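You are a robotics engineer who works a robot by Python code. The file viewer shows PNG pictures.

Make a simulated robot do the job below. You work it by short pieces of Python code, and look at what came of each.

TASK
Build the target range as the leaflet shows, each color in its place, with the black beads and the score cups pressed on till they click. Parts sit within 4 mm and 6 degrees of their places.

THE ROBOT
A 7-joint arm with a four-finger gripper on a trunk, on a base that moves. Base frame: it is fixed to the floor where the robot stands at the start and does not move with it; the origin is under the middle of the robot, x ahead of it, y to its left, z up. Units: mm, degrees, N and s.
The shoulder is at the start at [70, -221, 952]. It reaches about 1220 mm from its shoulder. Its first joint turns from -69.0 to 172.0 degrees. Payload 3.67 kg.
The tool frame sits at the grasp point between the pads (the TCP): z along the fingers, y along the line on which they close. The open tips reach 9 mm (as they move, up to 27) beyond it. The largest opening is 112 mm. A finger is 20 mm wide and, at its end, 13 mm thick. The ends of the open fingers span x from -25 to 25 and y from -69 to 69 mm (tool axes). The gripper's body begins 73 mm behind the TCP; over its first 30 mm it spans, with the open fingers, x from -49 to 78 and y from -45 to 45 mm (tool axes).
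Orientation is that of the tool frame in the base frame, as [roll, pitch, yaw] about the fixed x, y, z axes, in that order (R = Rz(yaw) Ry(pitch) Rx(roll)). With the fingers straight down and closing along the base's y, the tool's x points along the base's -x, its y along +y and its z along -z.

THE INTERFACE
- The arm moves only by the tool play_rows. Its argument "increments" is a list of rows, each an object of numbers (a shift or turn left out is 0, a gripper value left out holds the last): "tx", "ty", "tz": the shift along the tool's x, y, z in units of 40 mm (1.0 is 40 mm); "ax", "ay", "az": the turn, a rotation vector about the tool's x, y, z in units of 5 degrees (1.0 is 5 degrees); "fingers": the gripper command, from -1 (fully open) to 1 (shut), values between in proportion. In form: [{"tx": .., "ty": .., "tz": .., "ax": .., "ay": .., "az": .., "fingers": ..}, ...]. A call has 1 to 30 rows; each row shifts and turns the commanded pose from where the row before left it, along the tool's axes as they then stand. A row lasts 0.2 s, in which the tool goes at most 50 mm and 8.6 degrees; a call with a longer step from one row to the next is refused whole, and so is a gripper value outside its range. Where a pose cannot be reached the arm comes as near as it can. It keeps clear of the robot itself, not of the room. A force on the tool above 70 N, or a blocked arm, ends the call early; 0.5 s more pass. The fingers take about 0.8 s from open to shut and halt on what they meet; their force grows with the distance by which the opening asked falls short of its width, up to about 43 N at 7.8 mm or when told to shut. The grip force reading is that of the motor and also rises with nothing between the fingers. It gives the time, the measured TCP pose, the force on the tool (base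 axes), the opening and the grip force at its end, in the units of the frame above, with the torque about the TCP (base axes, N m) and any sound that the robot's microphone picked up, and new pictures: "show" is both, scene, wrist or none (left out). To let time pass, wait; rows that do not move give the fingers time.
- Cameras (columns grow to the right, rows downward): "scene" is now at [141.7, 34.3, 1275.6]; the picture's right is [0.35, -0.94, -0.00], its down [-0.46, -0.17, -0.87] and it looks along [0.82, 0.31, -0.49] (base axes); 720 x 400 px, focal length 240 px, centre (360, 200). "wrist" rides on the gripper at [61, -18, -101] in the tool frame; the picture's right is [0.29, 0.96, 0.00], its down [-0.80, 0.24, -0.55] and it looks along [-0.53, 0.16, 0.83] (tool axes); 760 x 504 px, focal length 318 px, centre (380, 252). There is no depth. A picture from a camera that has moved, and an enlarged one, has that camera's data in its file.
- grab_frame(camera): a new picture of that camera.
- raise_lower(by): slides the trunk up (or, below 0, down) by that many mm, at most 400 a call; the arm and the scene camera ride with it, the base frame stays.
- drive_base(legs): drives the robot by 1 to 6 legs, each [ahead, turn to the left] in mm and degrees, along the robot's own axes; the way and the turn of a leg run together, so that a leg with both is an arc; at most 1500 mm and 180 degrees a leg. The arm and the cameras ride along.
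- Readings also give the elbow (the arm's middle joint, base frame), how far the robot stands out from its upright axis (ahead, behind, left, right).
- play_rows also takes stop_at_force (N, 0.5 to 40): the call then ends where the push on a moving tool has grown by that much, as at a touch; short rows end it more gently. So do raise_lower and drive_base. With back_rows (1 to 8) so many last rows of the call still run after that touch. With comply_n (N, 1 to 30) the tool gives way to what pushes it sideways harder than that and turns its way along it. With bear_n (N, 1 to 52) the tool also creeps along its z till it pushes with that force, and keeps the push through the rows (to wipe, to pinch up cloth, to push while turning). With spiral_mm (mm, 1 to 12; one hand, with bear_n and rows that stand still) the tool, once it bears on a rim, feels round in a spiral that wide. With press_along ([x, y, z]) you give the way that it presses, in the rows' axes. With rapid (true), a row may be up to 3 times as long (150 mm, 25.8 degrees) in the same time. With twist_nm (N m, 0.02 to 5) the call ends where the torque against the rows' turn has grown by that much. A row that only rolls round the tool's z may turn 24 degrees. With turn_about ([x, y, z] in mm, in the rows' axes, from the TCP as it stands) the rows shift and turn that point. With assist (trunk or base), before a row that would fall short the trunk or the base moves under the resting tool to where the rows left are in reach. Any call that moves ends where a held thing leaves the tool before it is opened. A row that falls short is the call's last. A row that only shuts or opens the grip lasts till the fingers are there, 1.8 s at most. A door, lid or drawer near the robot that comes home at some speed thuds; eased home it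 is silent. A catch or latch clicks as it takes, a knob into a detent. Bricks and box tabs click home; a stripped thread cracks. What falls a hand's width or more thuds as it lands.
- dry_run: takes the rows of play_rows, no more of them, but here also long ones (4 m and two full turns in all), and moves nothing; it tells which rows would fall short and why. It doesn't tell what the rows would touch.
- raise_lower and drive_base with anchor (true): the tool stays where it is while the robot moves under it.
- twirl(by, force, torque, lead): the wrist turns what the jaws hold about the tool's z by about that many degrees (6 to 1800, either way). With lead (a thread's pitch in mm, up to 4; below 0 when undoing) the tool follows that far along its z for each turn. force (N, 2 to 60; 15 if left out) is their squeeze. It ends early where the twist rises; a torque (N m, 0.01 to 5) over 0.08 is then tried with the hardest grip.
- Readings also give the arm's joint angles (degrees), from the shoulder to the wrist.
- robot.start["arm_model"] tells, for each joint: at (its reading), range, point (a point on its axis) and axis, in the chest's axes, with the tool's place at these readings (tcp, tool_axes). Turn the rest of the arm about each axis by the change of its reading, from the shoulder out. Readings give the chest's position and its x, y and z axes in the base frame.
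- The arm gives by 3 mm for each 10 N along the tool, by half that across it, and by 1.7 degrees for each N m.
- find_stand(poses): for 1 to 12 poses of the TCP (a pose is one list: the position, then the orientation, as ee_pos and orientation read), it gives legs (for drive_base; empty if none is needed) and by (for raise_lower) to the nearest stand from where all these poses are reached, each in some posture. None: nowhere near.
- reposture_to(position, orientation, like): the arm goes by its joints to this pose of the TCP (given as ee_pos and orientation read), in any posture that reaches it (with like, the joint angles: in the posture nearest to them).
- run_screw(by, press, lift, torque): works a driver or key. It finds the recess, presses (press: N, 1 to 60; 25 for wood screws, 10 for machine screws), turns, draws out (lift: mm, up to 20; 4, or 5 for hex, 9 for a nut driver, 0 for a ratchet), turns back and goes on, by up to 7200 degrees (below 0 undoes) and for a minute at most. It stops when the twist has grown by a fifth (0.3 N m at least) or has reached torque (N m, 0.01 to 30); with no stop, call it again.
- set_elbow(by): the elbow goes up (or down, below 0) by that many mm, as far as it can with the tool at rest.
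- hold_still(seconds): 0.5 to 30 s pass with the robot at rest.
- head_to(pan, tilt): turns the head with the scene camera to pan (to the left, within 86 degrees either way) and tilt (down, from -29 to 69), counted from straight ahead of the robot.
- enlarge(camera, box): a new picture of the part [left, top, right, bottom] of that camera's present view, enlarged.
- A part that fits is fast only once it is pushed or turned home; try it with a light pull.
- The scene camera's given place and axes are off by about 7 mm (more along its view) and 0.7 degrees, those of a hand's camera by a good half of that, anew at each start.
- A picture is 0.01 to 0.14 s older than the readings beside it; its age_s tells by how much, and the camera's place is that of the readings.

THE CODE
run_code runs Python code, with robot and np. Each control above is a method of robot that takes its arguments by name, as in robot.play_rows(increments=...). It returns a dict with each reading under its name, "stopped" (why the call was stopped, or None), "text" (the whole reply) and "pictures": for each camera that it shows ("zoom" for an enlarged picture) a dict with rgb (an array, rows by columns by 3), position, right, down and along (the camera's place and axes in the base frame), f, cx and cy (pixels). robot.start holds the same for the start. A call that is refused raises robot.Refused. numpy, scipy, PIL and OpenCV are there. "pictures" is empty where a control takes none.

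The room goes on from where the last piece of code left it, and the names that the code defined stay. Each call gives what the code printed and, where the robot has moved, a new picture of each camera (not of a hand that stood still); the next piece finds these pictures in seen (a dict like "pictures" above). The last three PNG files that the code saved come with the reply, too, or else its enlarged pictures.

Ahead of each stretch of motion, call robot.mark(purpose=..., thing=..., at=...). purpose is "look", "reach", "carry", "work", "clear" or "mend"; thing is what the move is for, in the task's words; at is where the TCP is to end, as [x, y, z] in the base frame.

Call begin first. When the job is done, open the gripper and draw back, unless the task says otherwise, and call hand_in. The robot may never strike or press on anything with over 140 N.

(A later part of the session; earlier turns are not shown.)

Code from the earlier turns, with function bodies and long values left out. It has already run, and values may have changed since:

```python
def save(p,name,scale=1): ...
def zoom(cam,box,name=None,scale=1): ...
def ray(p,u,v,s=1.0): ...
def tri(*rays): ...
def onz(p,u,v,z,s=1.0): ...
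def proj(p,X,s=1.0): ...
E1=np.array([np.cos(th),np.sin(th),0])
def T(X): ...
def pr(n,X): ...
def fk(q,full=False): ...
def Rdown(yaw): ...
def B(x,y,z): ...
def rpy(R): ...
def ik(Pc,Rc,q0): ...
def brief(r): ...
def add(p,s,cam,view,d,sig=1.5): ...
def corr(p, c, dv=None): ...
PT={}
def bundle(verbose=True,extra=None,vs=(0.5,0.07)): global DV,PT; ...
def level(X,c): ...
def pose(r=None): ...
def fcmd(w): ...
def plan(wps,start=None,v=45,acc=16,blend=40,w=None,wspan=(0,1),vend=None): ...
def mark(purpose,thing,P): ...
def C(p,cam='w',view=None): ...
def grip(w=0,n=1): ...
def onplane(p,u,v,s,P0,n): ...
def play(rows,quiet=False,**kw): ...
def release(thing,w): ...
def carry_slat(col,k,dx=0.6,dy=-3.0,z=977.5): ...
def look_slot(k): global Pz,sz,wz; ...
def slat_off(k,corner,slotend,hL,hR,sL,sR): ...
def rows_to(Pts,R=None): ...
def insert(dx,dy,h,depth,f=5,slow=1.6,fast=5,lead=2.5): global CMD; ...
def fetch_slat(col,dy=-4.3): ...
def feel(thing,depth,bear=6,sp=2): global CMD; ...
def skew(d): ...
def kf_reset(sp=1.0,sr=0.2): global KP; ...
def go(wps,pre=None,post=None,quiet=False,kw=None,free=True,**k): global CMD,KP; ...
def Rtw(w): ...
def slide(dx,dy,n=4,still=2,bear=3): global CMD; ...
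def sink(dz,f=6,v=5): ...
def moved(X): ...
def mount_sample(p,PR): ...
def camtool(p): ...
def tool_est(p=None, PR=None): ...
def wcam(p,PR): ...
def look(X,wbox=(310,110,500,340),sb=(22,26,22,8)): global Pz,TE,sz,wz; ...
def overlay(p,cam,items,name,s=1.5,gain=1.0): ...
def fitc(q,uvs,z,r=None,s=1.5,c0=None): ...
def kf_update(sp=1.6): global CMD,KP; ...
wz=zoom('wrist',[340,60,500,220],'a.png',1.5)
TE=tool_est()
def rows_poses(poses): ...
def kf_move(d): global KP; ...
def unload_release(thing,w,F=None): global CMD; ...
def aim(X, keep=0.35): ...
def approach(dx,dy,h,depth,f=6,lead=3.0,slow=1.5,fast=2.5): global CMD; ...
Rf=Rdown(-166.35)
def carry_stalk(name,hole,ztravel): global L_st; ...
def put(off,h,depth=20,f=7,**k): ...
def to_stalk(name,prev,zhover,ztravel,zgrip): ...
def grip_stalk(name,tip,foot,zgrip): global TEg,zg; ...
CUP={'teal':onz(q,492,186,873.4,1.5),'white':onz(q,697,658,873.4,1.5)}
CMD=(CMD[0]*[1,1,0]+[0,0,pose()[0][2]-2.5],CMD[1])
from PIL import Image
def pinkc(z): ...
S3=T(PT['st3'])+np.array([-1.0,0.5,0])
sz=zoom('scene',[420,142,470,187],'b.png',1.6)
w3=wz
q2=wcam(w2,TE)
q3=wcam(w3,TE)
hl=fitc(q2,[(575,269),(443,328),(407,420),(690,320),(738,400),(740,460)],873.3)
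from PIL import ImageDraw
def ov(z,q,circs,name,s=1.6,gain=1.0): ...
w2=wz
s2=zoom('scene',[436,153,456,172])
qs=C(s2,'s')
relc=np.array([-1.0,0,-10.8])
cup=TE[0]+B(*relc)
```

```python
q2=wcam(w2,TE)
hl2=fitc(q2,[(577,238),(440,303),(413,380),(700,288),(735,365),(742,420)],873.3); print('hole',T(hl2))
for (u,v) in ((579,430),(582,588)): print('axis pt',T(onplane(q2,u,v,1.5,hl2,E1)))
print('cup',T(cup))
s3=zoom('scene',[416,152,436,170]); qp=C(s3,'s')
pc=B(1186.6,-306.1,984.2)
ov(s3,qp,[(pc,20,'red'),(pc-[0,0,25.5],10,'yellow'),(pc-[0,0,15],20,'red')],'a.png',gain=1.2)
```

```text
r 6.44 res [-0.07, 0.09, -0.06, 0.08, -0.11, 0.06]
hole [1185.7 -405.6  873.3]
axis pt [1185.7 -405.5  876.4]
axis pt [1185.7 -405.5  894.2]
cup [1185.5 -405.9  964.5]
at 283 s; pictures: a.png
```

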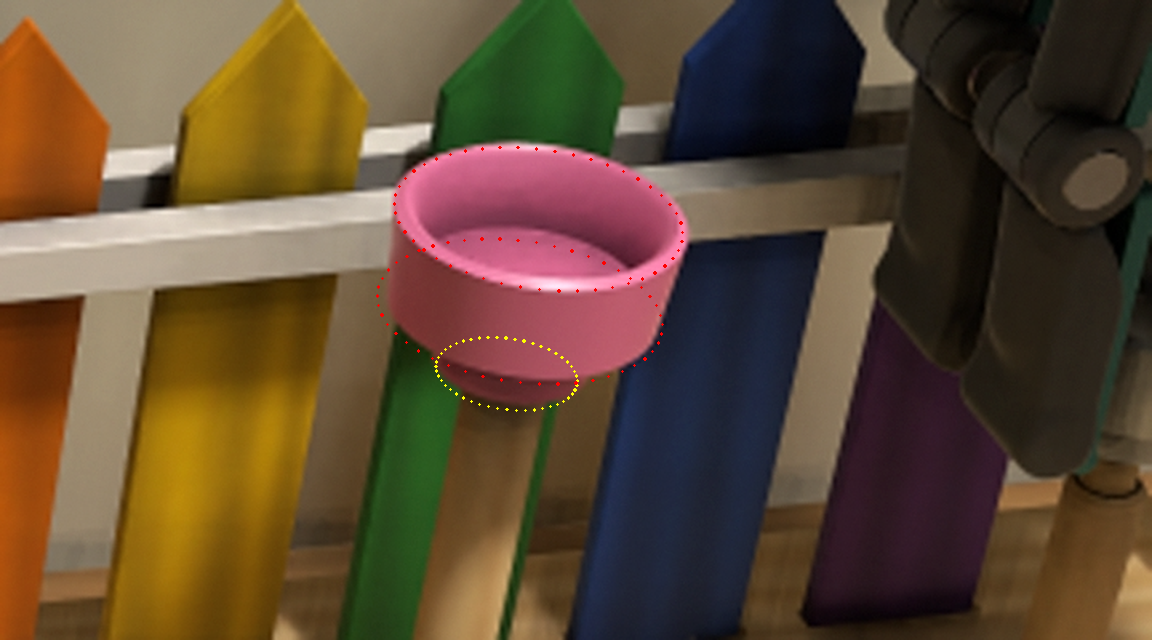

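```python
mark('work','white score cup',B(1186.6,-405.6,965))
r=approach(0.1,0.1,2.0,10,f=9,lead=1.0,slow=1.2,fast=2.5)
print(975.3-pose()[0][2])
sz=zoom('scene',[420,142,470,187],'b.png',1.6)
```

```text
t 285.6 T [1186.4 -404.6  964.9] rpy [179.9, -0.1, -166.3] F(tab) [ 0.5 -0.2  2.1] M [-0.03, -0.02, 0.0] w 38.3 gf 33.4 stop stopped in row 10: the force on the tool changed by as much as was asked; the commanded pose now lies on the row's line, as far along as the tool got
   heard : snap
10.399999999999977
at 286 s; pictures: scene, wrist, b.png
```

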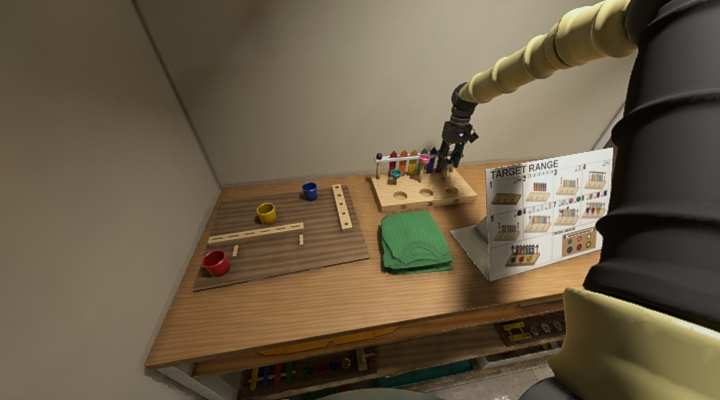

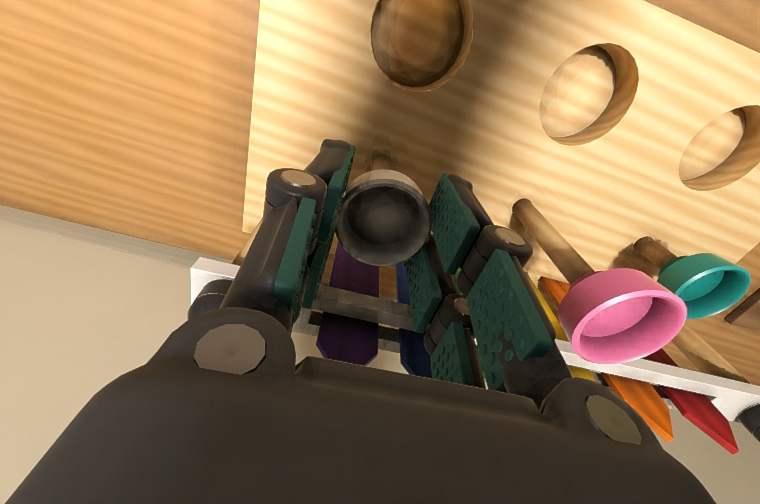

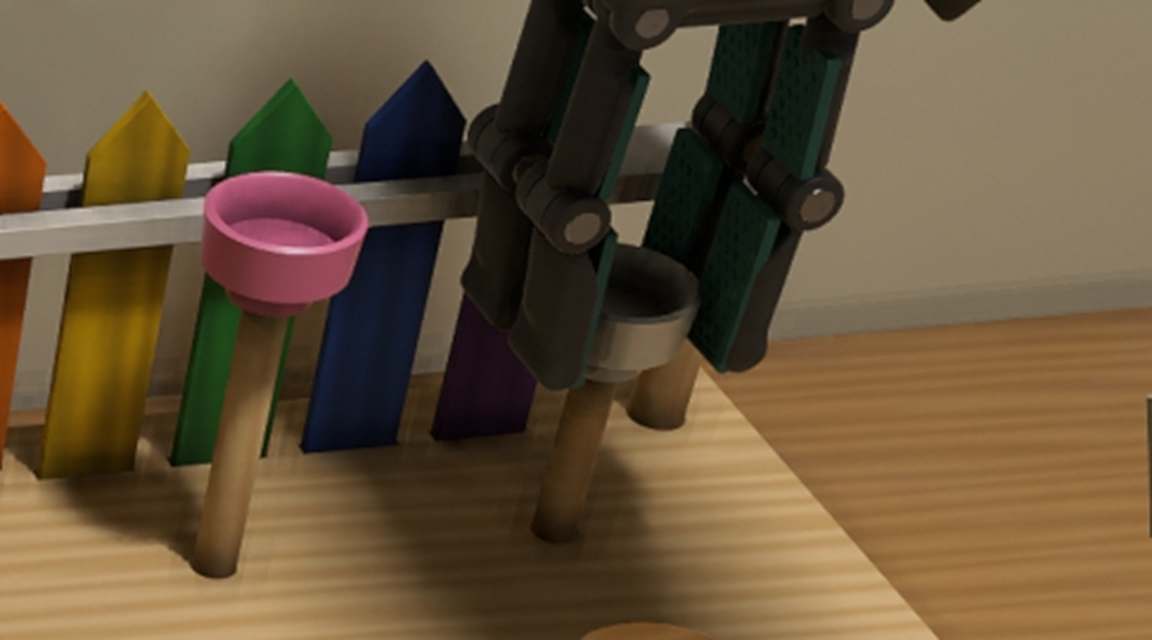

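```python
z=zoom('scene',[495,225,605,280],'a.png',1.8)
z=zoom('scene',[545,190,612,235],'b.png',1.8)
```

```text
at 286 s; pictures: a.png, b.png
```

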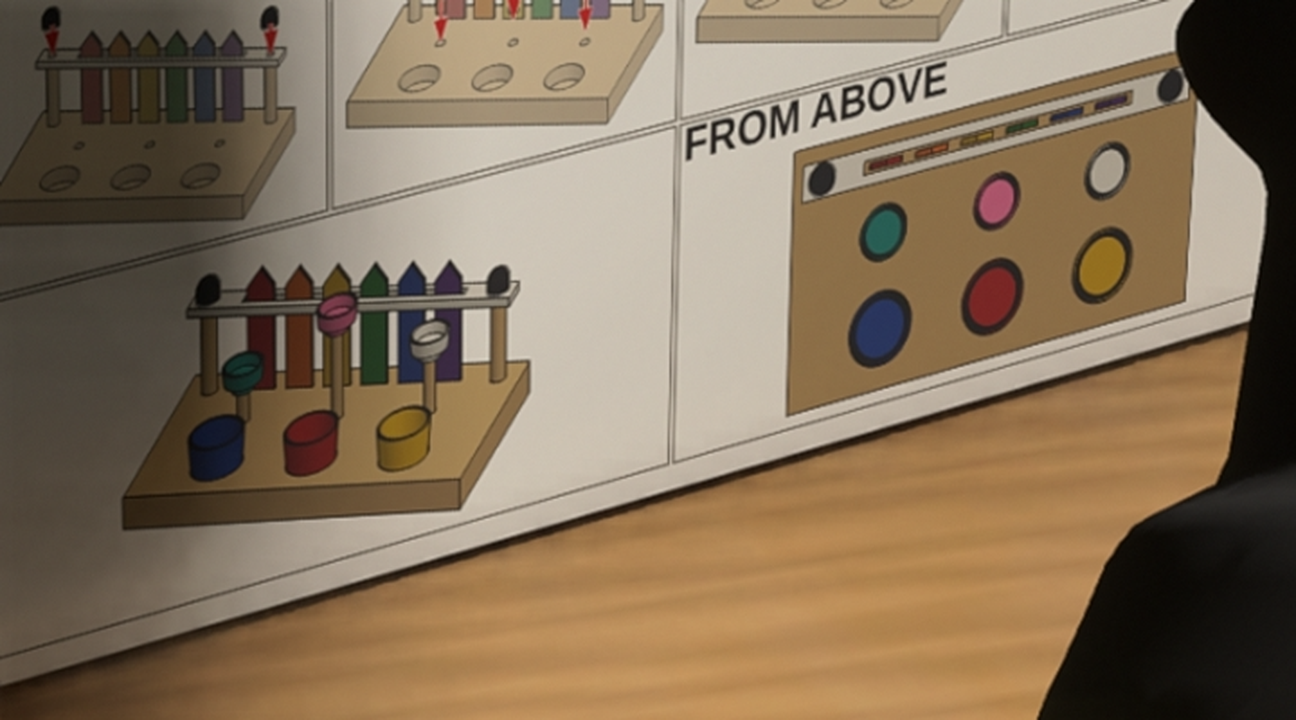

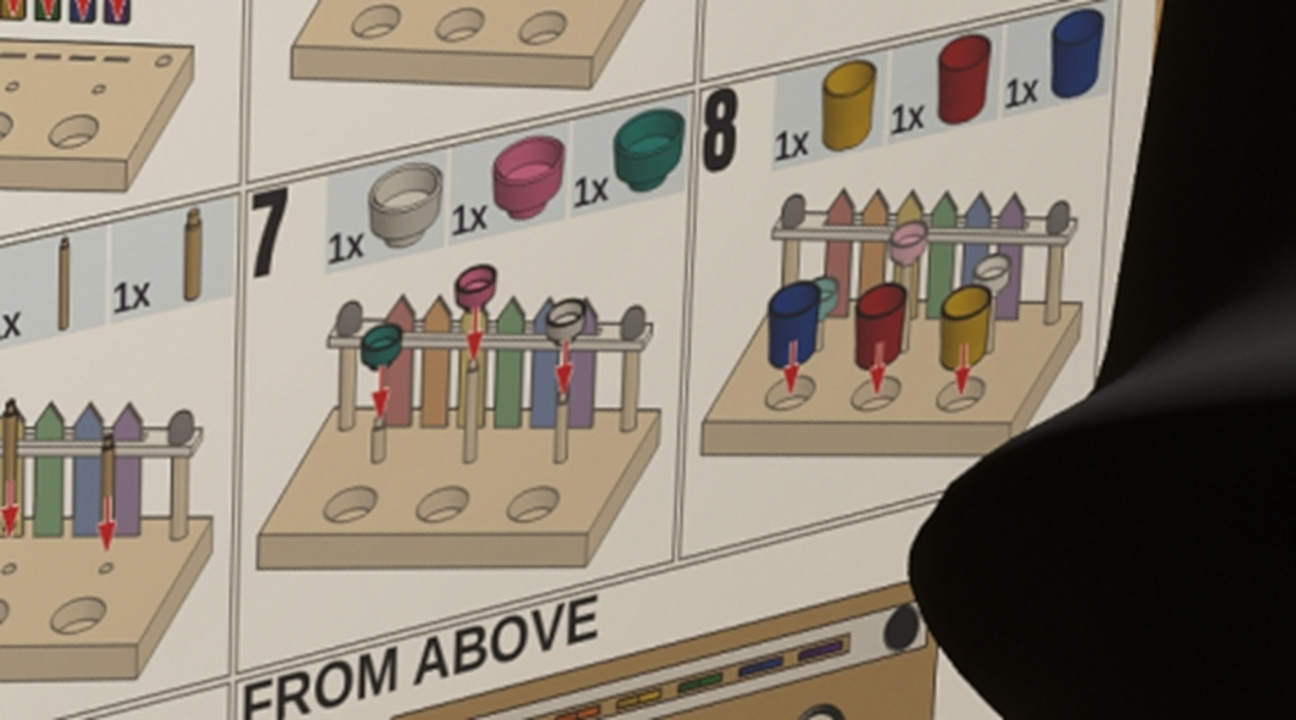

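```python
unload_release('white score cup',55)
bT=T(CUP['blue']); P0=T(CMD[0])
mark('reach','blue cup',B(bT[0],bT[1],913))
go([(B(P0[0],P0[1],1040),Rf),(B(1178,-200,1038),Rf),(B(bT[0],bT[1],1000),Rf),(B(bT[0],bT[1],942),Rf)],blend=[30,60,45],v=48,acc=10,w=(55,72),wspan=(0.35,0.7))
look(CUP['blue'],wbox=(280,100,490,320),sb=(26,22,26,20))
```

```text
t 286.2 T [1186.4 -404.   966.5] rpy [179.9, -0.2, -166.3] F(tab) [ 0.8  0.3 -0.1] M [-0.03, 0.02, 0.01] w 55.3 gf 0.0 stop 
t 290.9 T [1192.7  114.8  941.8] rpy [179.9, -0.1, -166.4] F(tab) [ 0.1 -0.  -0.5] M [0.0, 0.0, -0.05] w 72.0 gf 0.1 stop 
   meas-target [-1.   -1.02 -0.2 ] rot(tab) [ 0.1   0.1  -0.05]
tool est [1192.5  114.4  942.6]
at 291 s; pictures: scene, wrist, a.png, b.png
```

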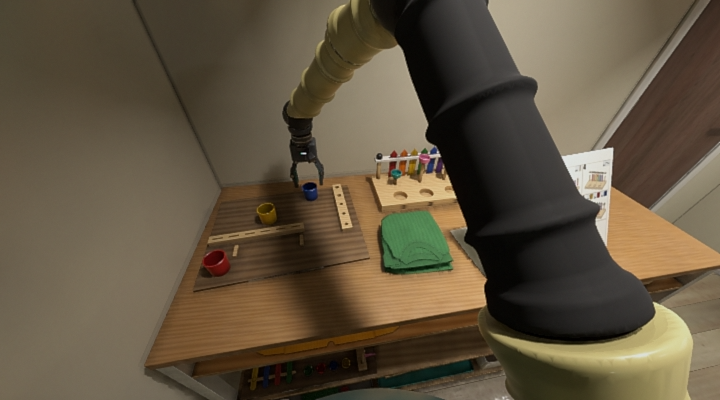

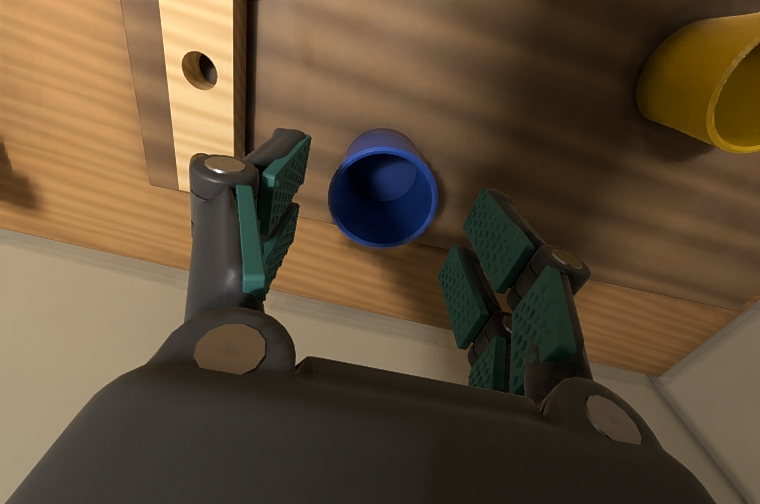

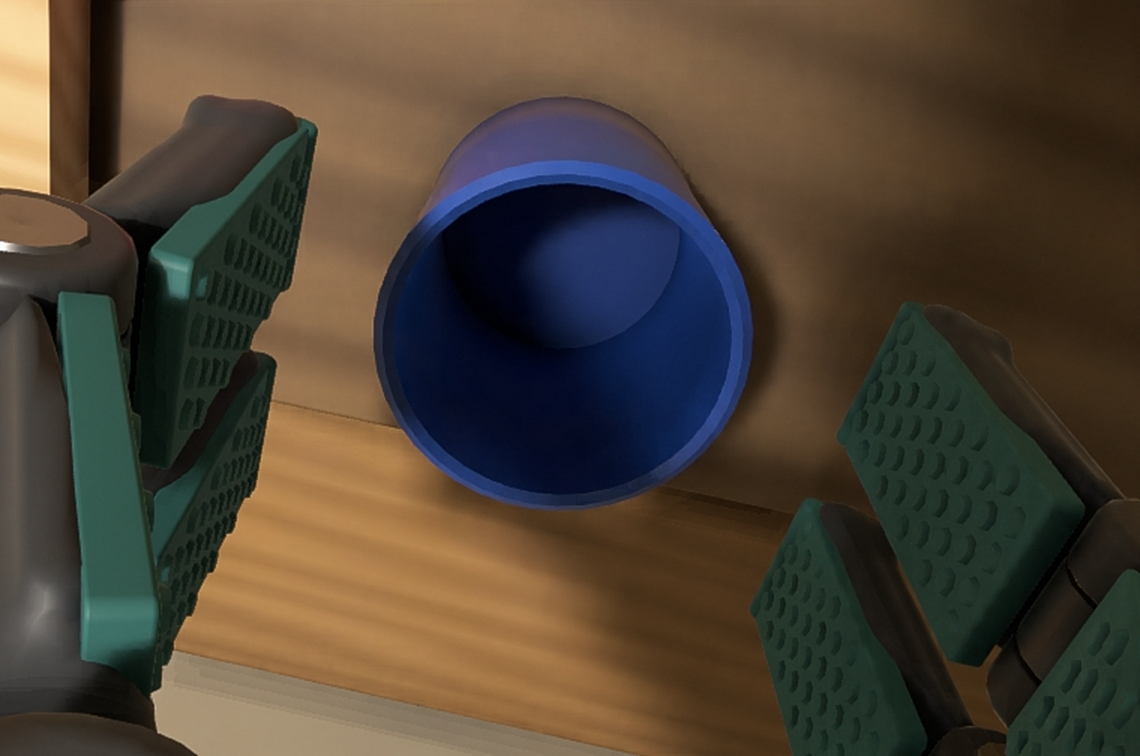

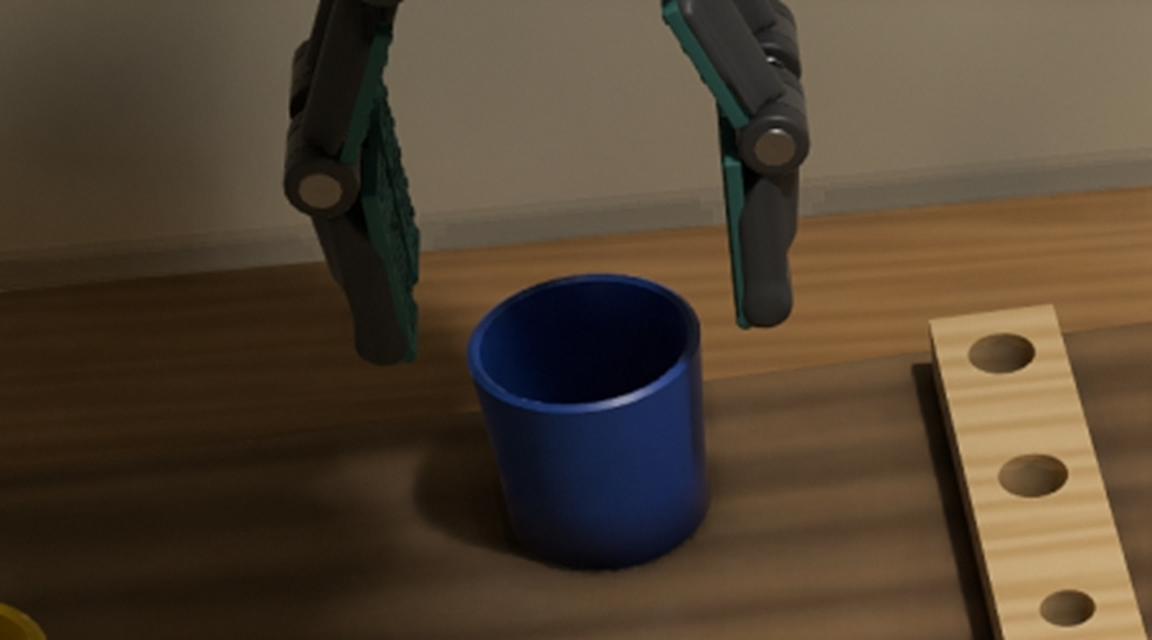

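```python
q=wcam(wz,TE)
b2=fitc(q,[(383,338),(568,173),(743,338),(562,505),(432,228),(700,222)],902.0); print('blue',T(b2))
b3=fitc(q,[(565,97),(470,135),(440,182),(660,135),(688,180)],848); print('base',T(b3))
assert np.linalg.norm((b2-CUP['blue'])[:2])<5
G=b2.copy(); G[2]=912
go([(aim(G),Rf)],v=16,acc=7,post=grip(46))
look(b2,wbox=(300,130,470,295),sb=(26,22,26,20)); TEg=TE
```

```text
r 26.0 res [0.12, -0.14, -0.34, 0.06, -0.19, 0.49]
blue [1194.2  115.6  902. ]
   r 24.6 res [-0.09, 0.06, -0.02, 0.11, -0.06]
base [1195.3  116.3  848. ]
t 292.5 T [1194.9  116.3  912. ] rpy [179.8, -0.2, -166.3] F(tab) [-0.1  0.2  1.4] M [0.01, 0.0, 0.0] w 52.7 gf 22.7 stop 
   meas-target [0.35 0.28 0.24] rot(tab) [0.2  0.2  0.05]
tool est [1194.5  115.4  911.8]
at 293 s; pictures: scene, wrist, a.png, b.png
```

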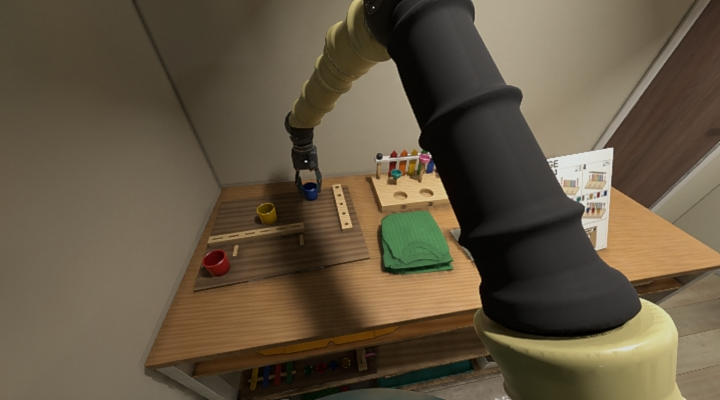

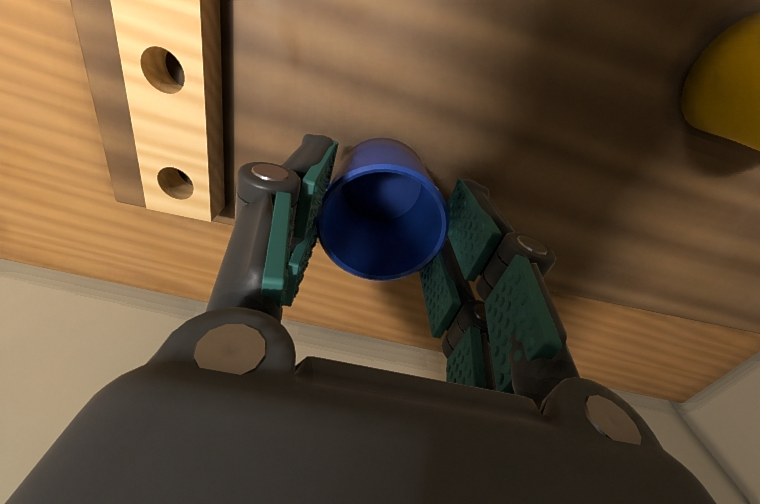

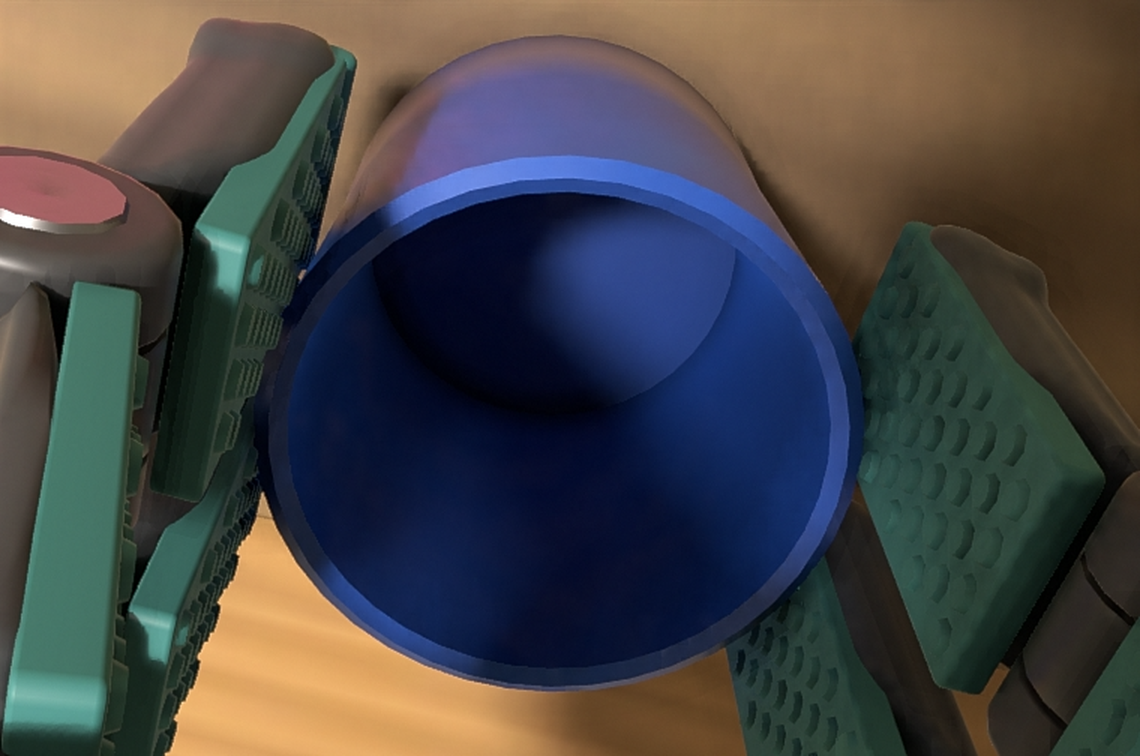

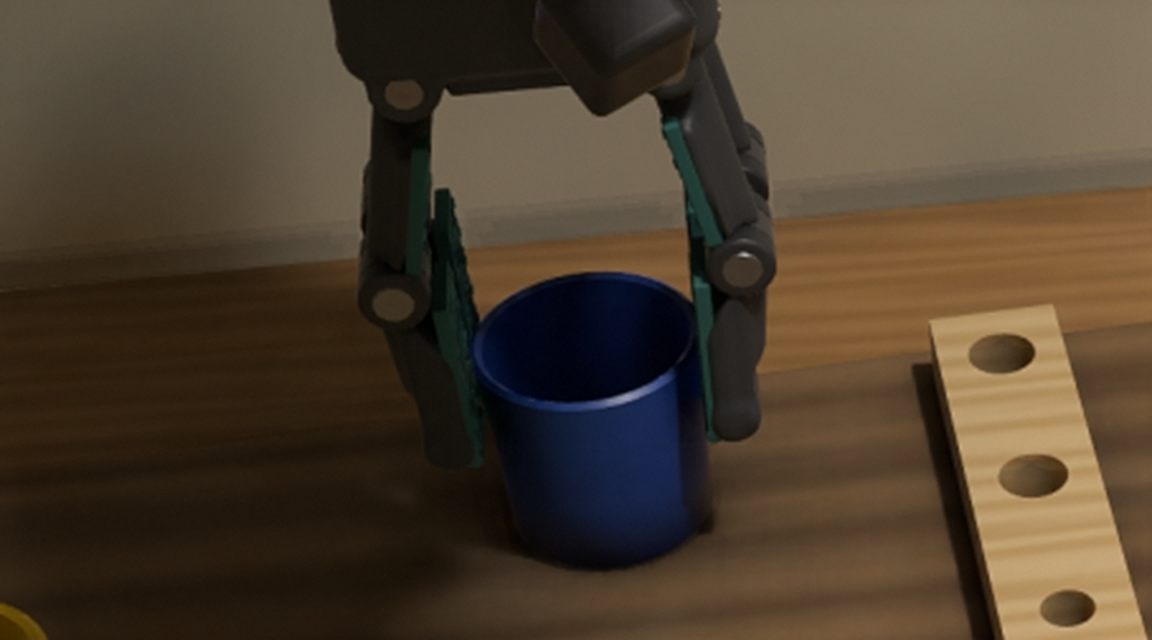

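```python
dzc=TEg[0][2]-847.2; print(dzc)
H1=T(PT['c1'])+np.array([-0.6,0.8,0]); P0=T(CMD[0])
mark('carry','blue cup',B(H1[0],H1[1],853.3+dzc))
go([(B(P0[0],P0[1],985),Rf),(B(H1[0],H1[1],985),Rf),(B(H1[0],H1[1],873.3+dzc+16),Rf)],blend=[50,29],v=46,acc=10)
look(B(H1[0],H1[1],890),wbox=(300,110,470,295),sb=(22,22,22,14))
```

```text
64.5901979659061
t 295.4 T [1117.6 -203.6  953. ] rpy [179.8, 0.0, -166.4] F(tab) [-0.2  0.6 -0.8] M [-0.02, 0.01, 0.0] w 52.7 gf 25.1 stop 
   meas-target [ 0.36  1.47 -0.89] rot(tab) [ 0.2  -0.   -0.05]
tool est [1117.7 -204.4  952.3]
at 295 s; pictures: scene, wrist, a.png, b.png
```

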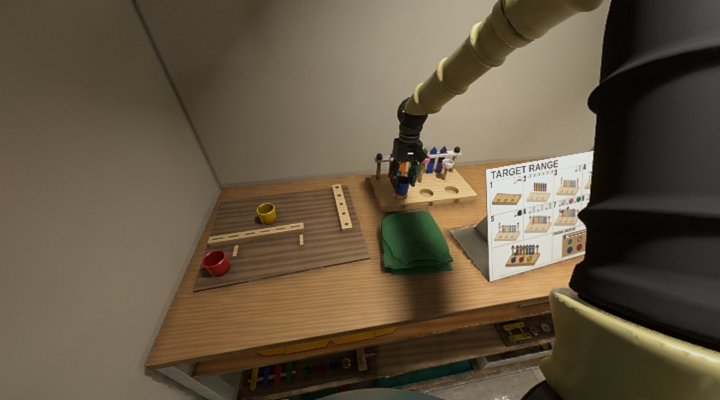

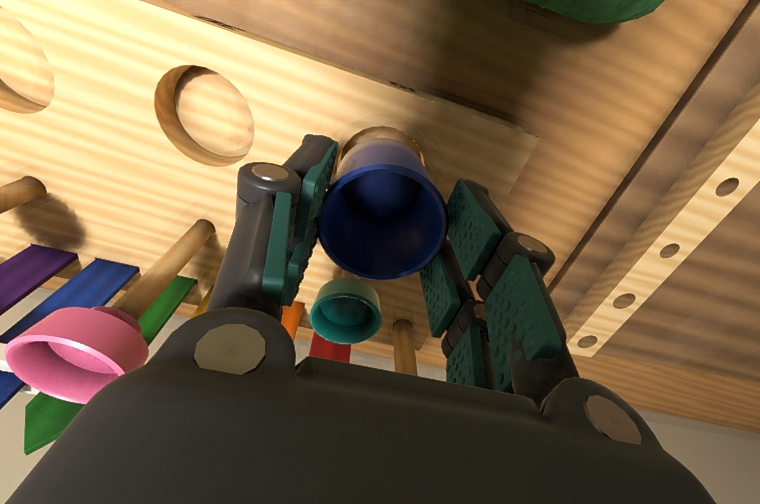

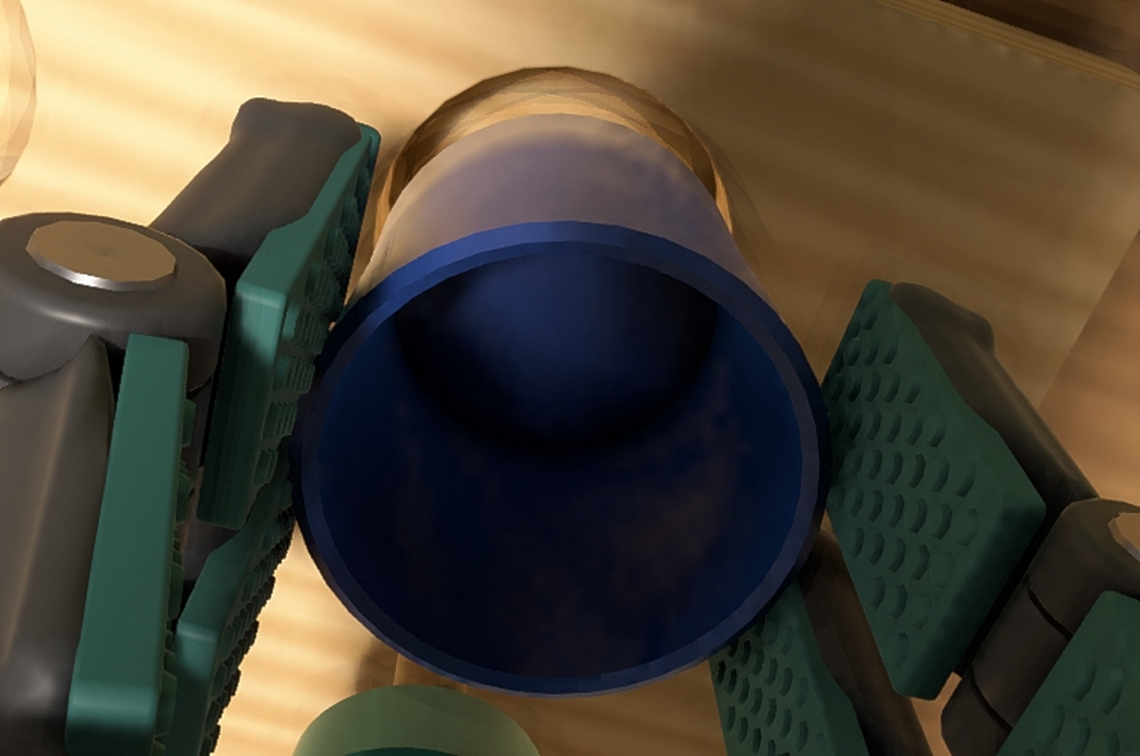

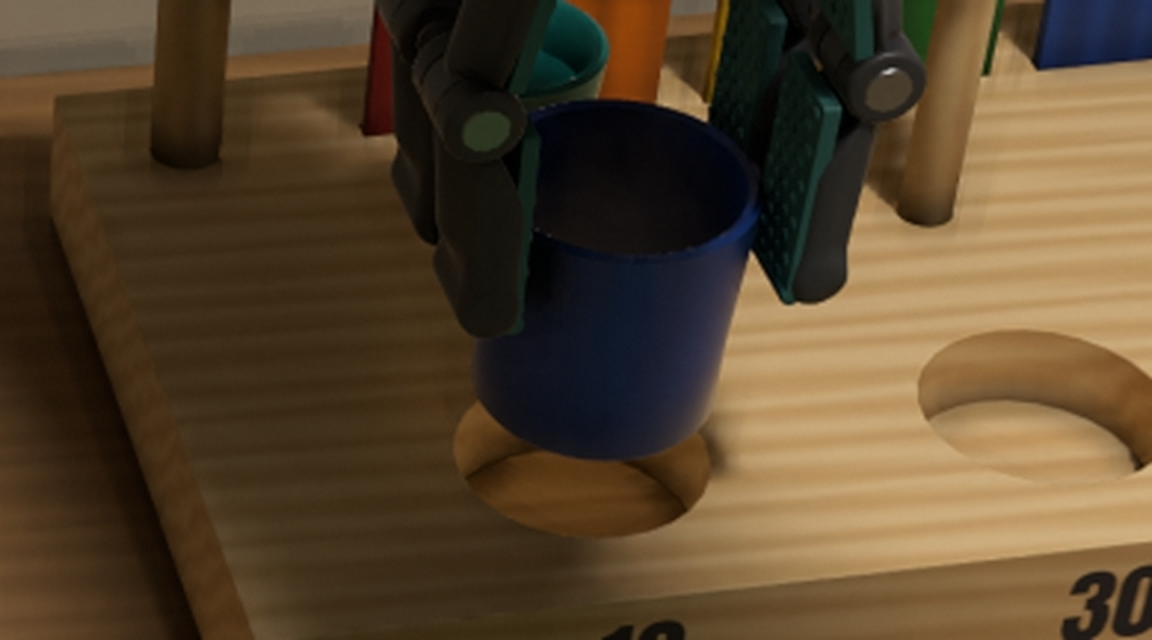

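```python
q=wcam(wz,TE); qs=C(sz,'s'); zb_=TE[0][2]-dzc
hw=fitc(q,[(560,67),(470,89),(420,127),(386,180),(640,90),(695,130),(725,185),(733,228)],873.3); print('hole w',T(hw))
cw=fitc(q,[(565,113),(480,135),(420,172),(640,135),(700,182)],zb_+0.8,r=24.6,c0=hw); print('foot w',T(cw))
rw=fitc(q,[(302,468),(565,241),(818,468),(560,688),(375,312),(752,308)],zb_+54.8); print('rim w',T(rw))
hs=fitc(qs,[(453,447),(470,492),(540,530),(600,537),(670,520),(711,465),(478,402),(700,430)],873.3,s=1.6); print('hole s',T(hs))
cs=fitc(qs,[(480,403),(530,443),(610,461),(670,447),(705,418)],zb_+0.8,r=24.6,s=1.6,c0=hs); print('foot s',T(cs))
```

```text
r 26.07 res [0.08, -0.09, -0.04, 0.08, -0.19, 0.24, 0.05, -0.13]
hole w [1118.3 -204.6  873.3]
   res [0.29, -0.4, 0.2, -0.07, -0.0]
foot w [1119.  -204.2  888.6]
   r 25.75 res [0.22, -0.19, -0.06, -0.09, -0.15, 0.26]
rim w [1117.2 -204.4  942.6]
   r 26.37 res [-0.18, 0.68, 0.24, -0.2, -0.61, 0.0, -0.48, 0.55]
hole s [1118.5 -205.6  873.3]
   res [-0.29, -0.14, 0.5, -0.19, -0.31]
foot s [1122.7 -207.3  888.6]
at 295 s; pictures: none, as the robot has not moved
```

```python
d=put((-0.5,0.1),TE[0][2]-dzc-873.3,depth=20,f=6,fast=4)
sz=zoom('scene',[378,165,428,205],'b.png',1.6)
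```

```text
cmd shift [0.7 0.1]
t 298.6 T [1118.1 -204.6  917. ] rpy [179.6, 0.1, -166.2] F(tab) [-0.1  0.3  1.2] M [0.1, 0.07, 0.0] w 52.7 gf 25.1 stop stopped in row 12: the force on the tool changed by as much as was asked; the commanded pose now lies on the row's line, as far along as the tool got
depth 20.9
at 299 s; pictures: scene, wrist, b.png
```

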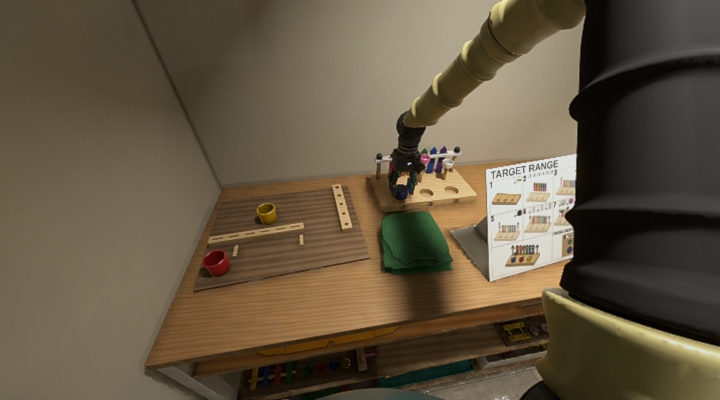

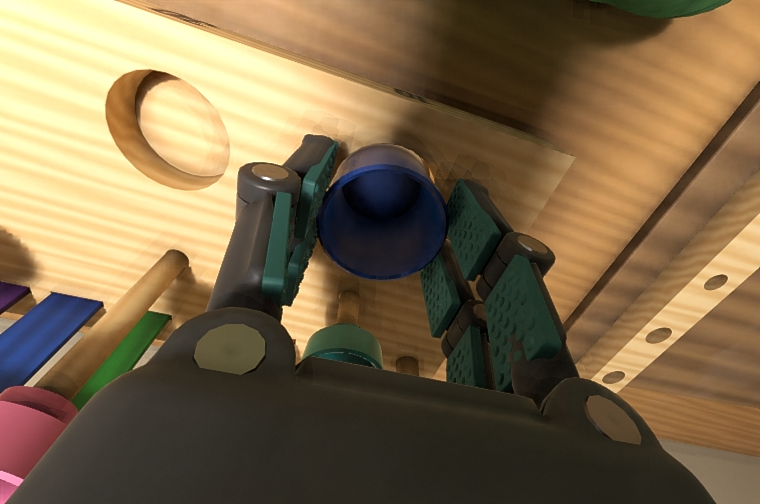

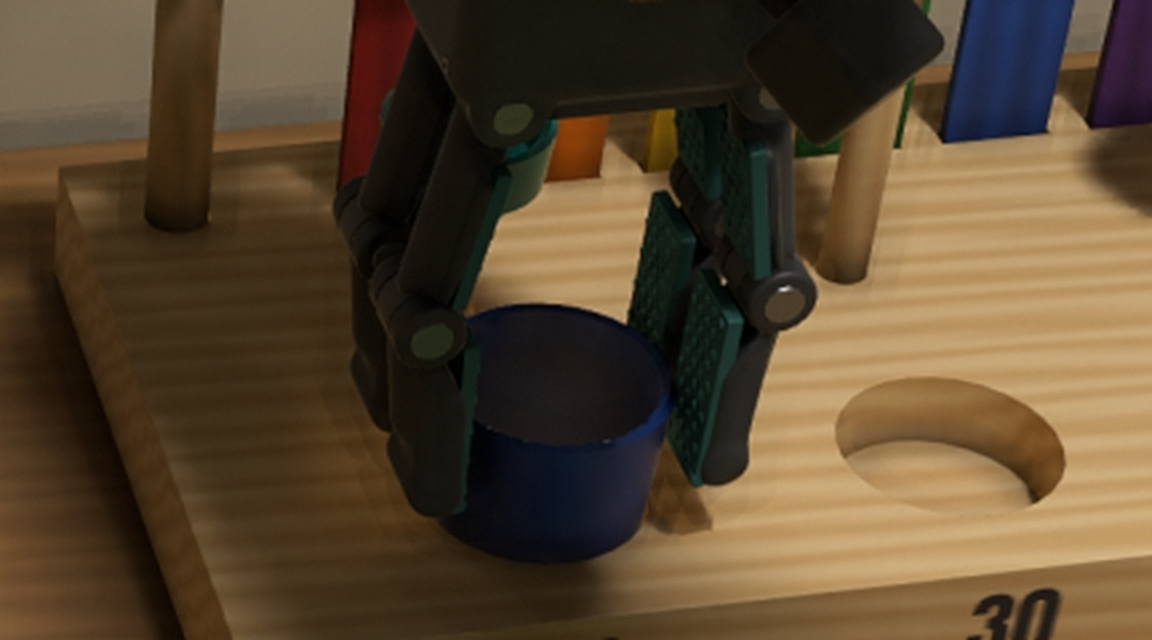

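```python
zb=zoom('scene',[190,240,250,282]); a=zb['rgb'].astype(int); m=(a[...,0]>2.2*a[...,1])&(a[...,0]>50); ys,xs=np.nonzero(m); print('red box',np.percentile(xs,[0.05,99.95])*1.6,np.percentile(ys,[0.05,99.95])*1.6)
rT=T(CUP['red']); P0=T(CMD[0])
wps=[(B(P0[0],P0[1],990),Rf),(B(rT[0],rT[1],995),Rf),(B(rT[0],rT[1],944),Rf)]
d=robot.dry_run(increments=plan(wps,start=CMD,blend=[40,42],v=48,acc=10)); print(d['text'][:400])
```

```text
red box [308.8 729.6] [150.4 555.2]
every row is in reach
at 299 s; pictures: scene, wrist, 466_zoom.png
```

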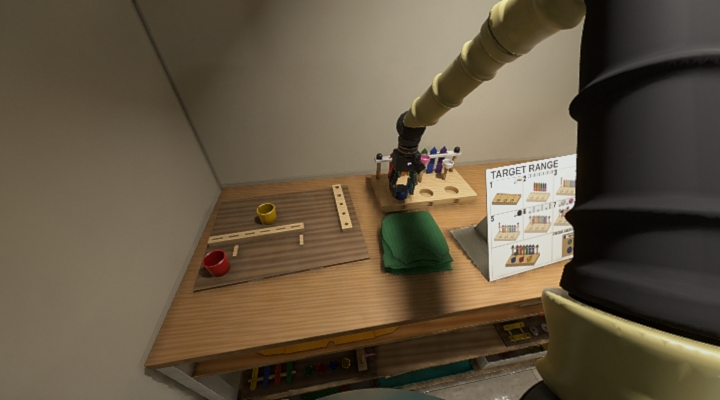

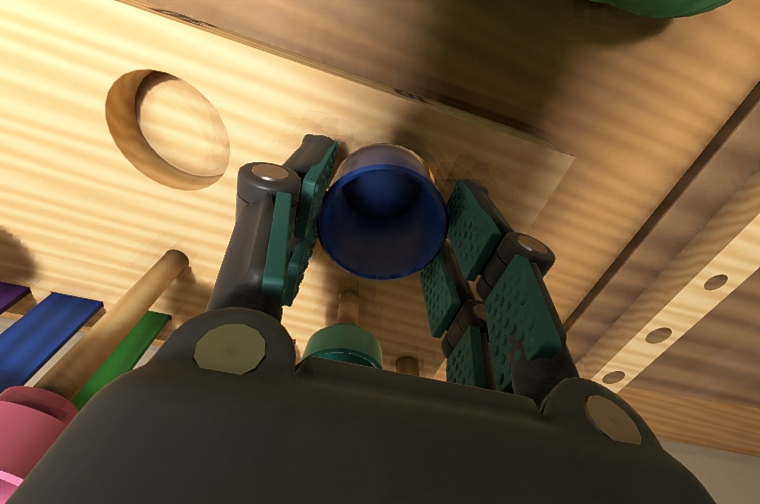

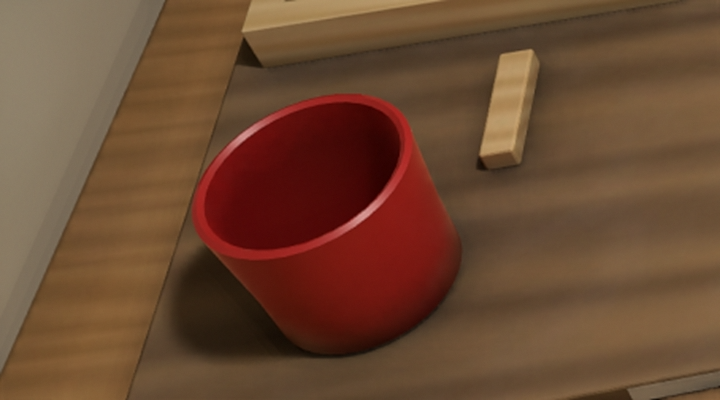

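```python
unload_release('blue cup',71)
P0=T(CMD[0])
mark('reach','red cup',B(rT[0],rT[1],914.5))
go([(B(P0[0],P0[1],992),Rf),(B(rT[0],rT[1],995),Rf),(B(rT[0],rT[1],944),Rf)],blend=[36,42],v=48,acc=10)
look(CUP['red'],wbox=(280,100,490,320),sb=(30,26,30,24))
```

```text
t 299.3 T [1118.1 -204.7  916. ] rpy [179.6, 0.1, -166.3] F(tab) [-0.2 -0.   0. ] M [0.0, 0.0, -0.02] w 71.2 gf 0.0 stop 
t 303.6 T [921.8 368.8 943.6] rpy [179.9, 0.0, -166.4] F(tab) [0.7 0.2 0.5] M [0.03, 0.02, 0.01] w 71.2 gf 0.0 stop 
   meas-target [-0.33 -0.22 -0.4 ] rot(tab) [ 0.1  -0.   -0.05]
tool est [920.8 368.2 944.1]
at 304 s; pictures: scene, wrist, a.png, b.png
```

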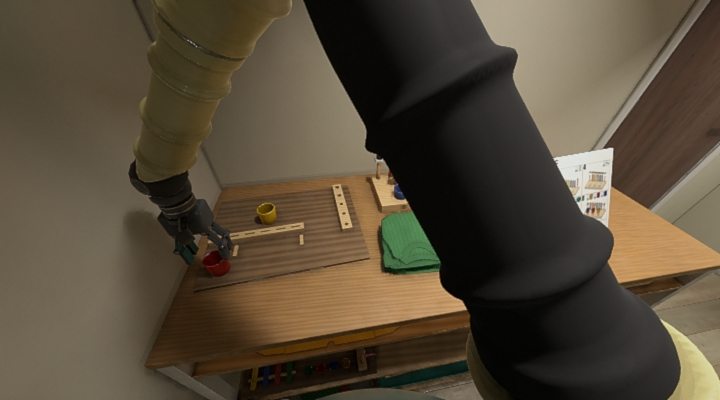

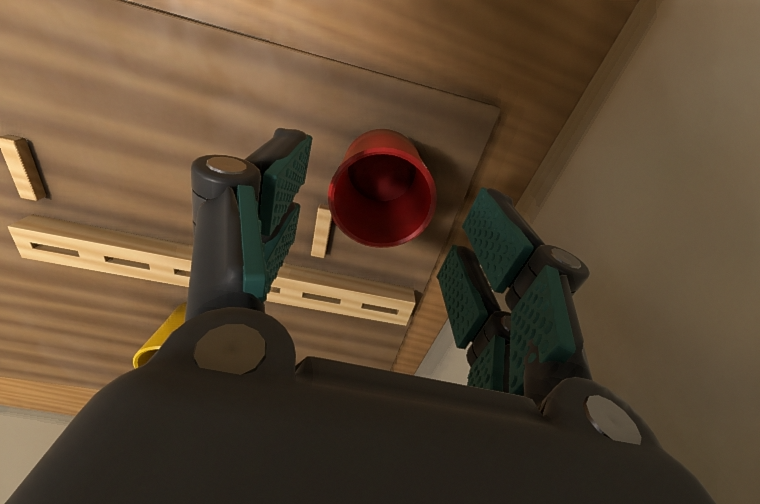

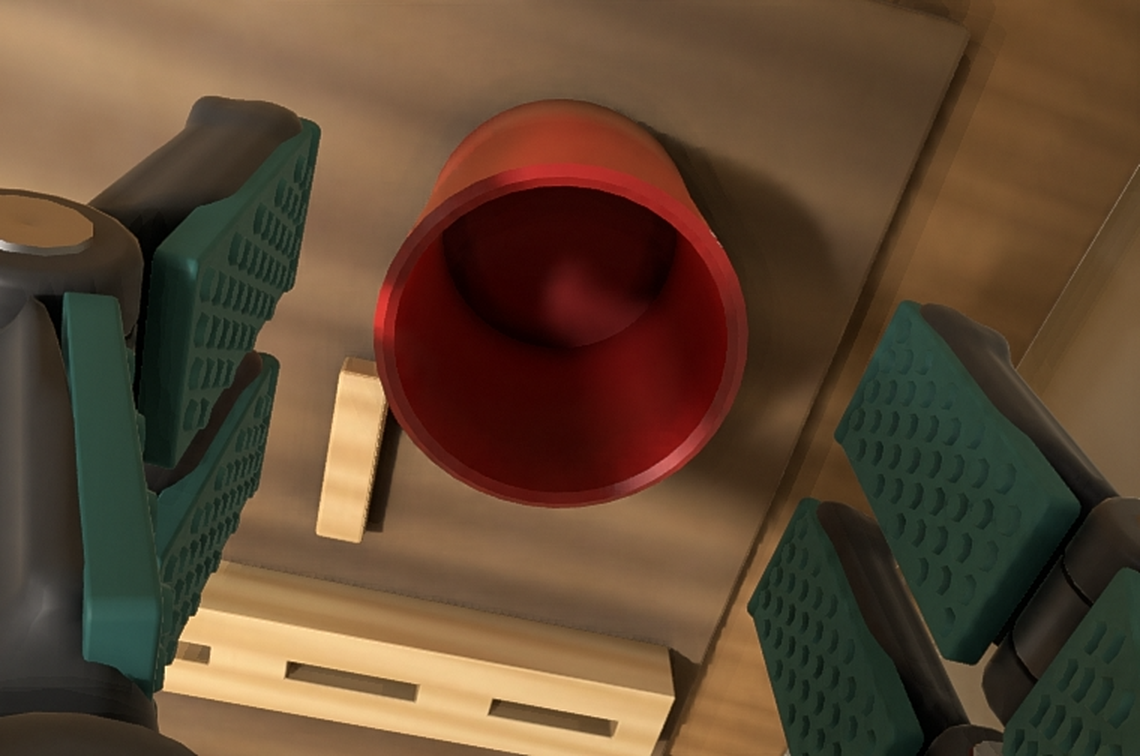

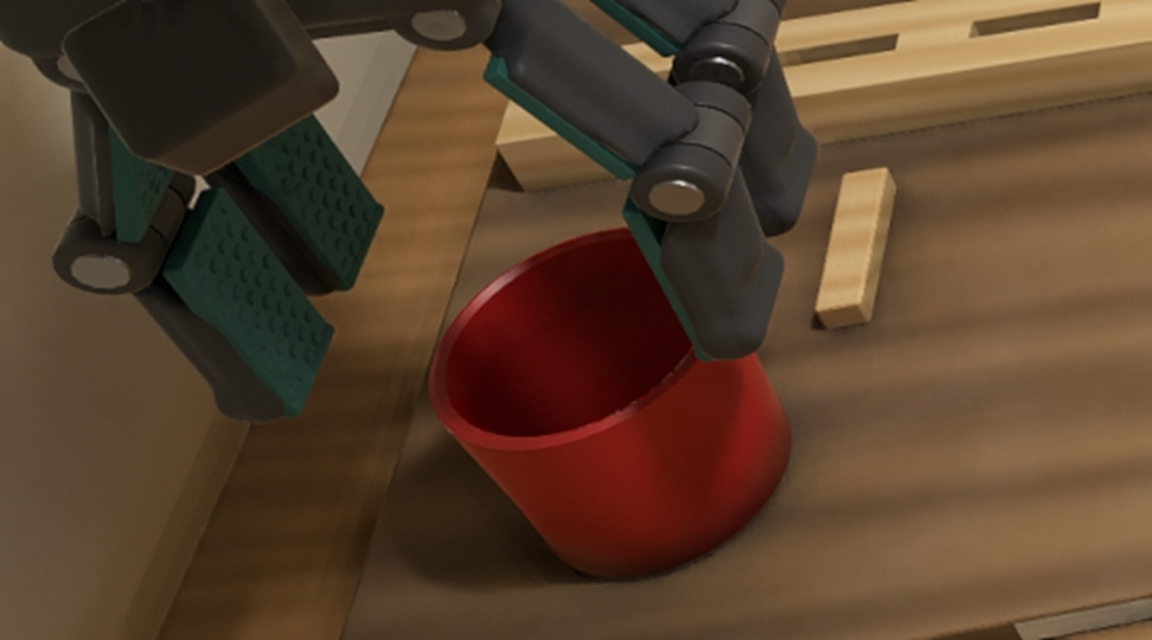

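```python
q=wcam(wz,TE)
r2=fitc(q,[(383,335),(565,176),(739,335),(562,502)],902.0); print('red',T(r2))
assert np.linalg.norm((r2-CUP['red'])[:2])<5
G=r2.copy(); G[2]=914.5
go([(aim(G),Rf)],v=16,acc=7,post=grip(45))
look(r2,wbox=(300,110,470,295),sb=(30,26,30,24)); TEg=TE
```

```text
r 25.82 res [0.05, -0.06, 0.05, -0.05]
red [923.4 369.  902. ]
t 305.5 T [923.7 369.8 916. ] rpy [179.9, 0.0, -166.4] F(tab) [0.4 0.  0.2] M [-0.02, 0.05, 0.0] w 53.0 gf 37.9 stop 
   meas-target [-0.17  0.53  1.6 ] rot(tab) [ 0.1  -0.   -0.05]
tool est [923.2 369.2 916.2]
at 306 s; pictures: scene, wrist, a.png, b.png
```

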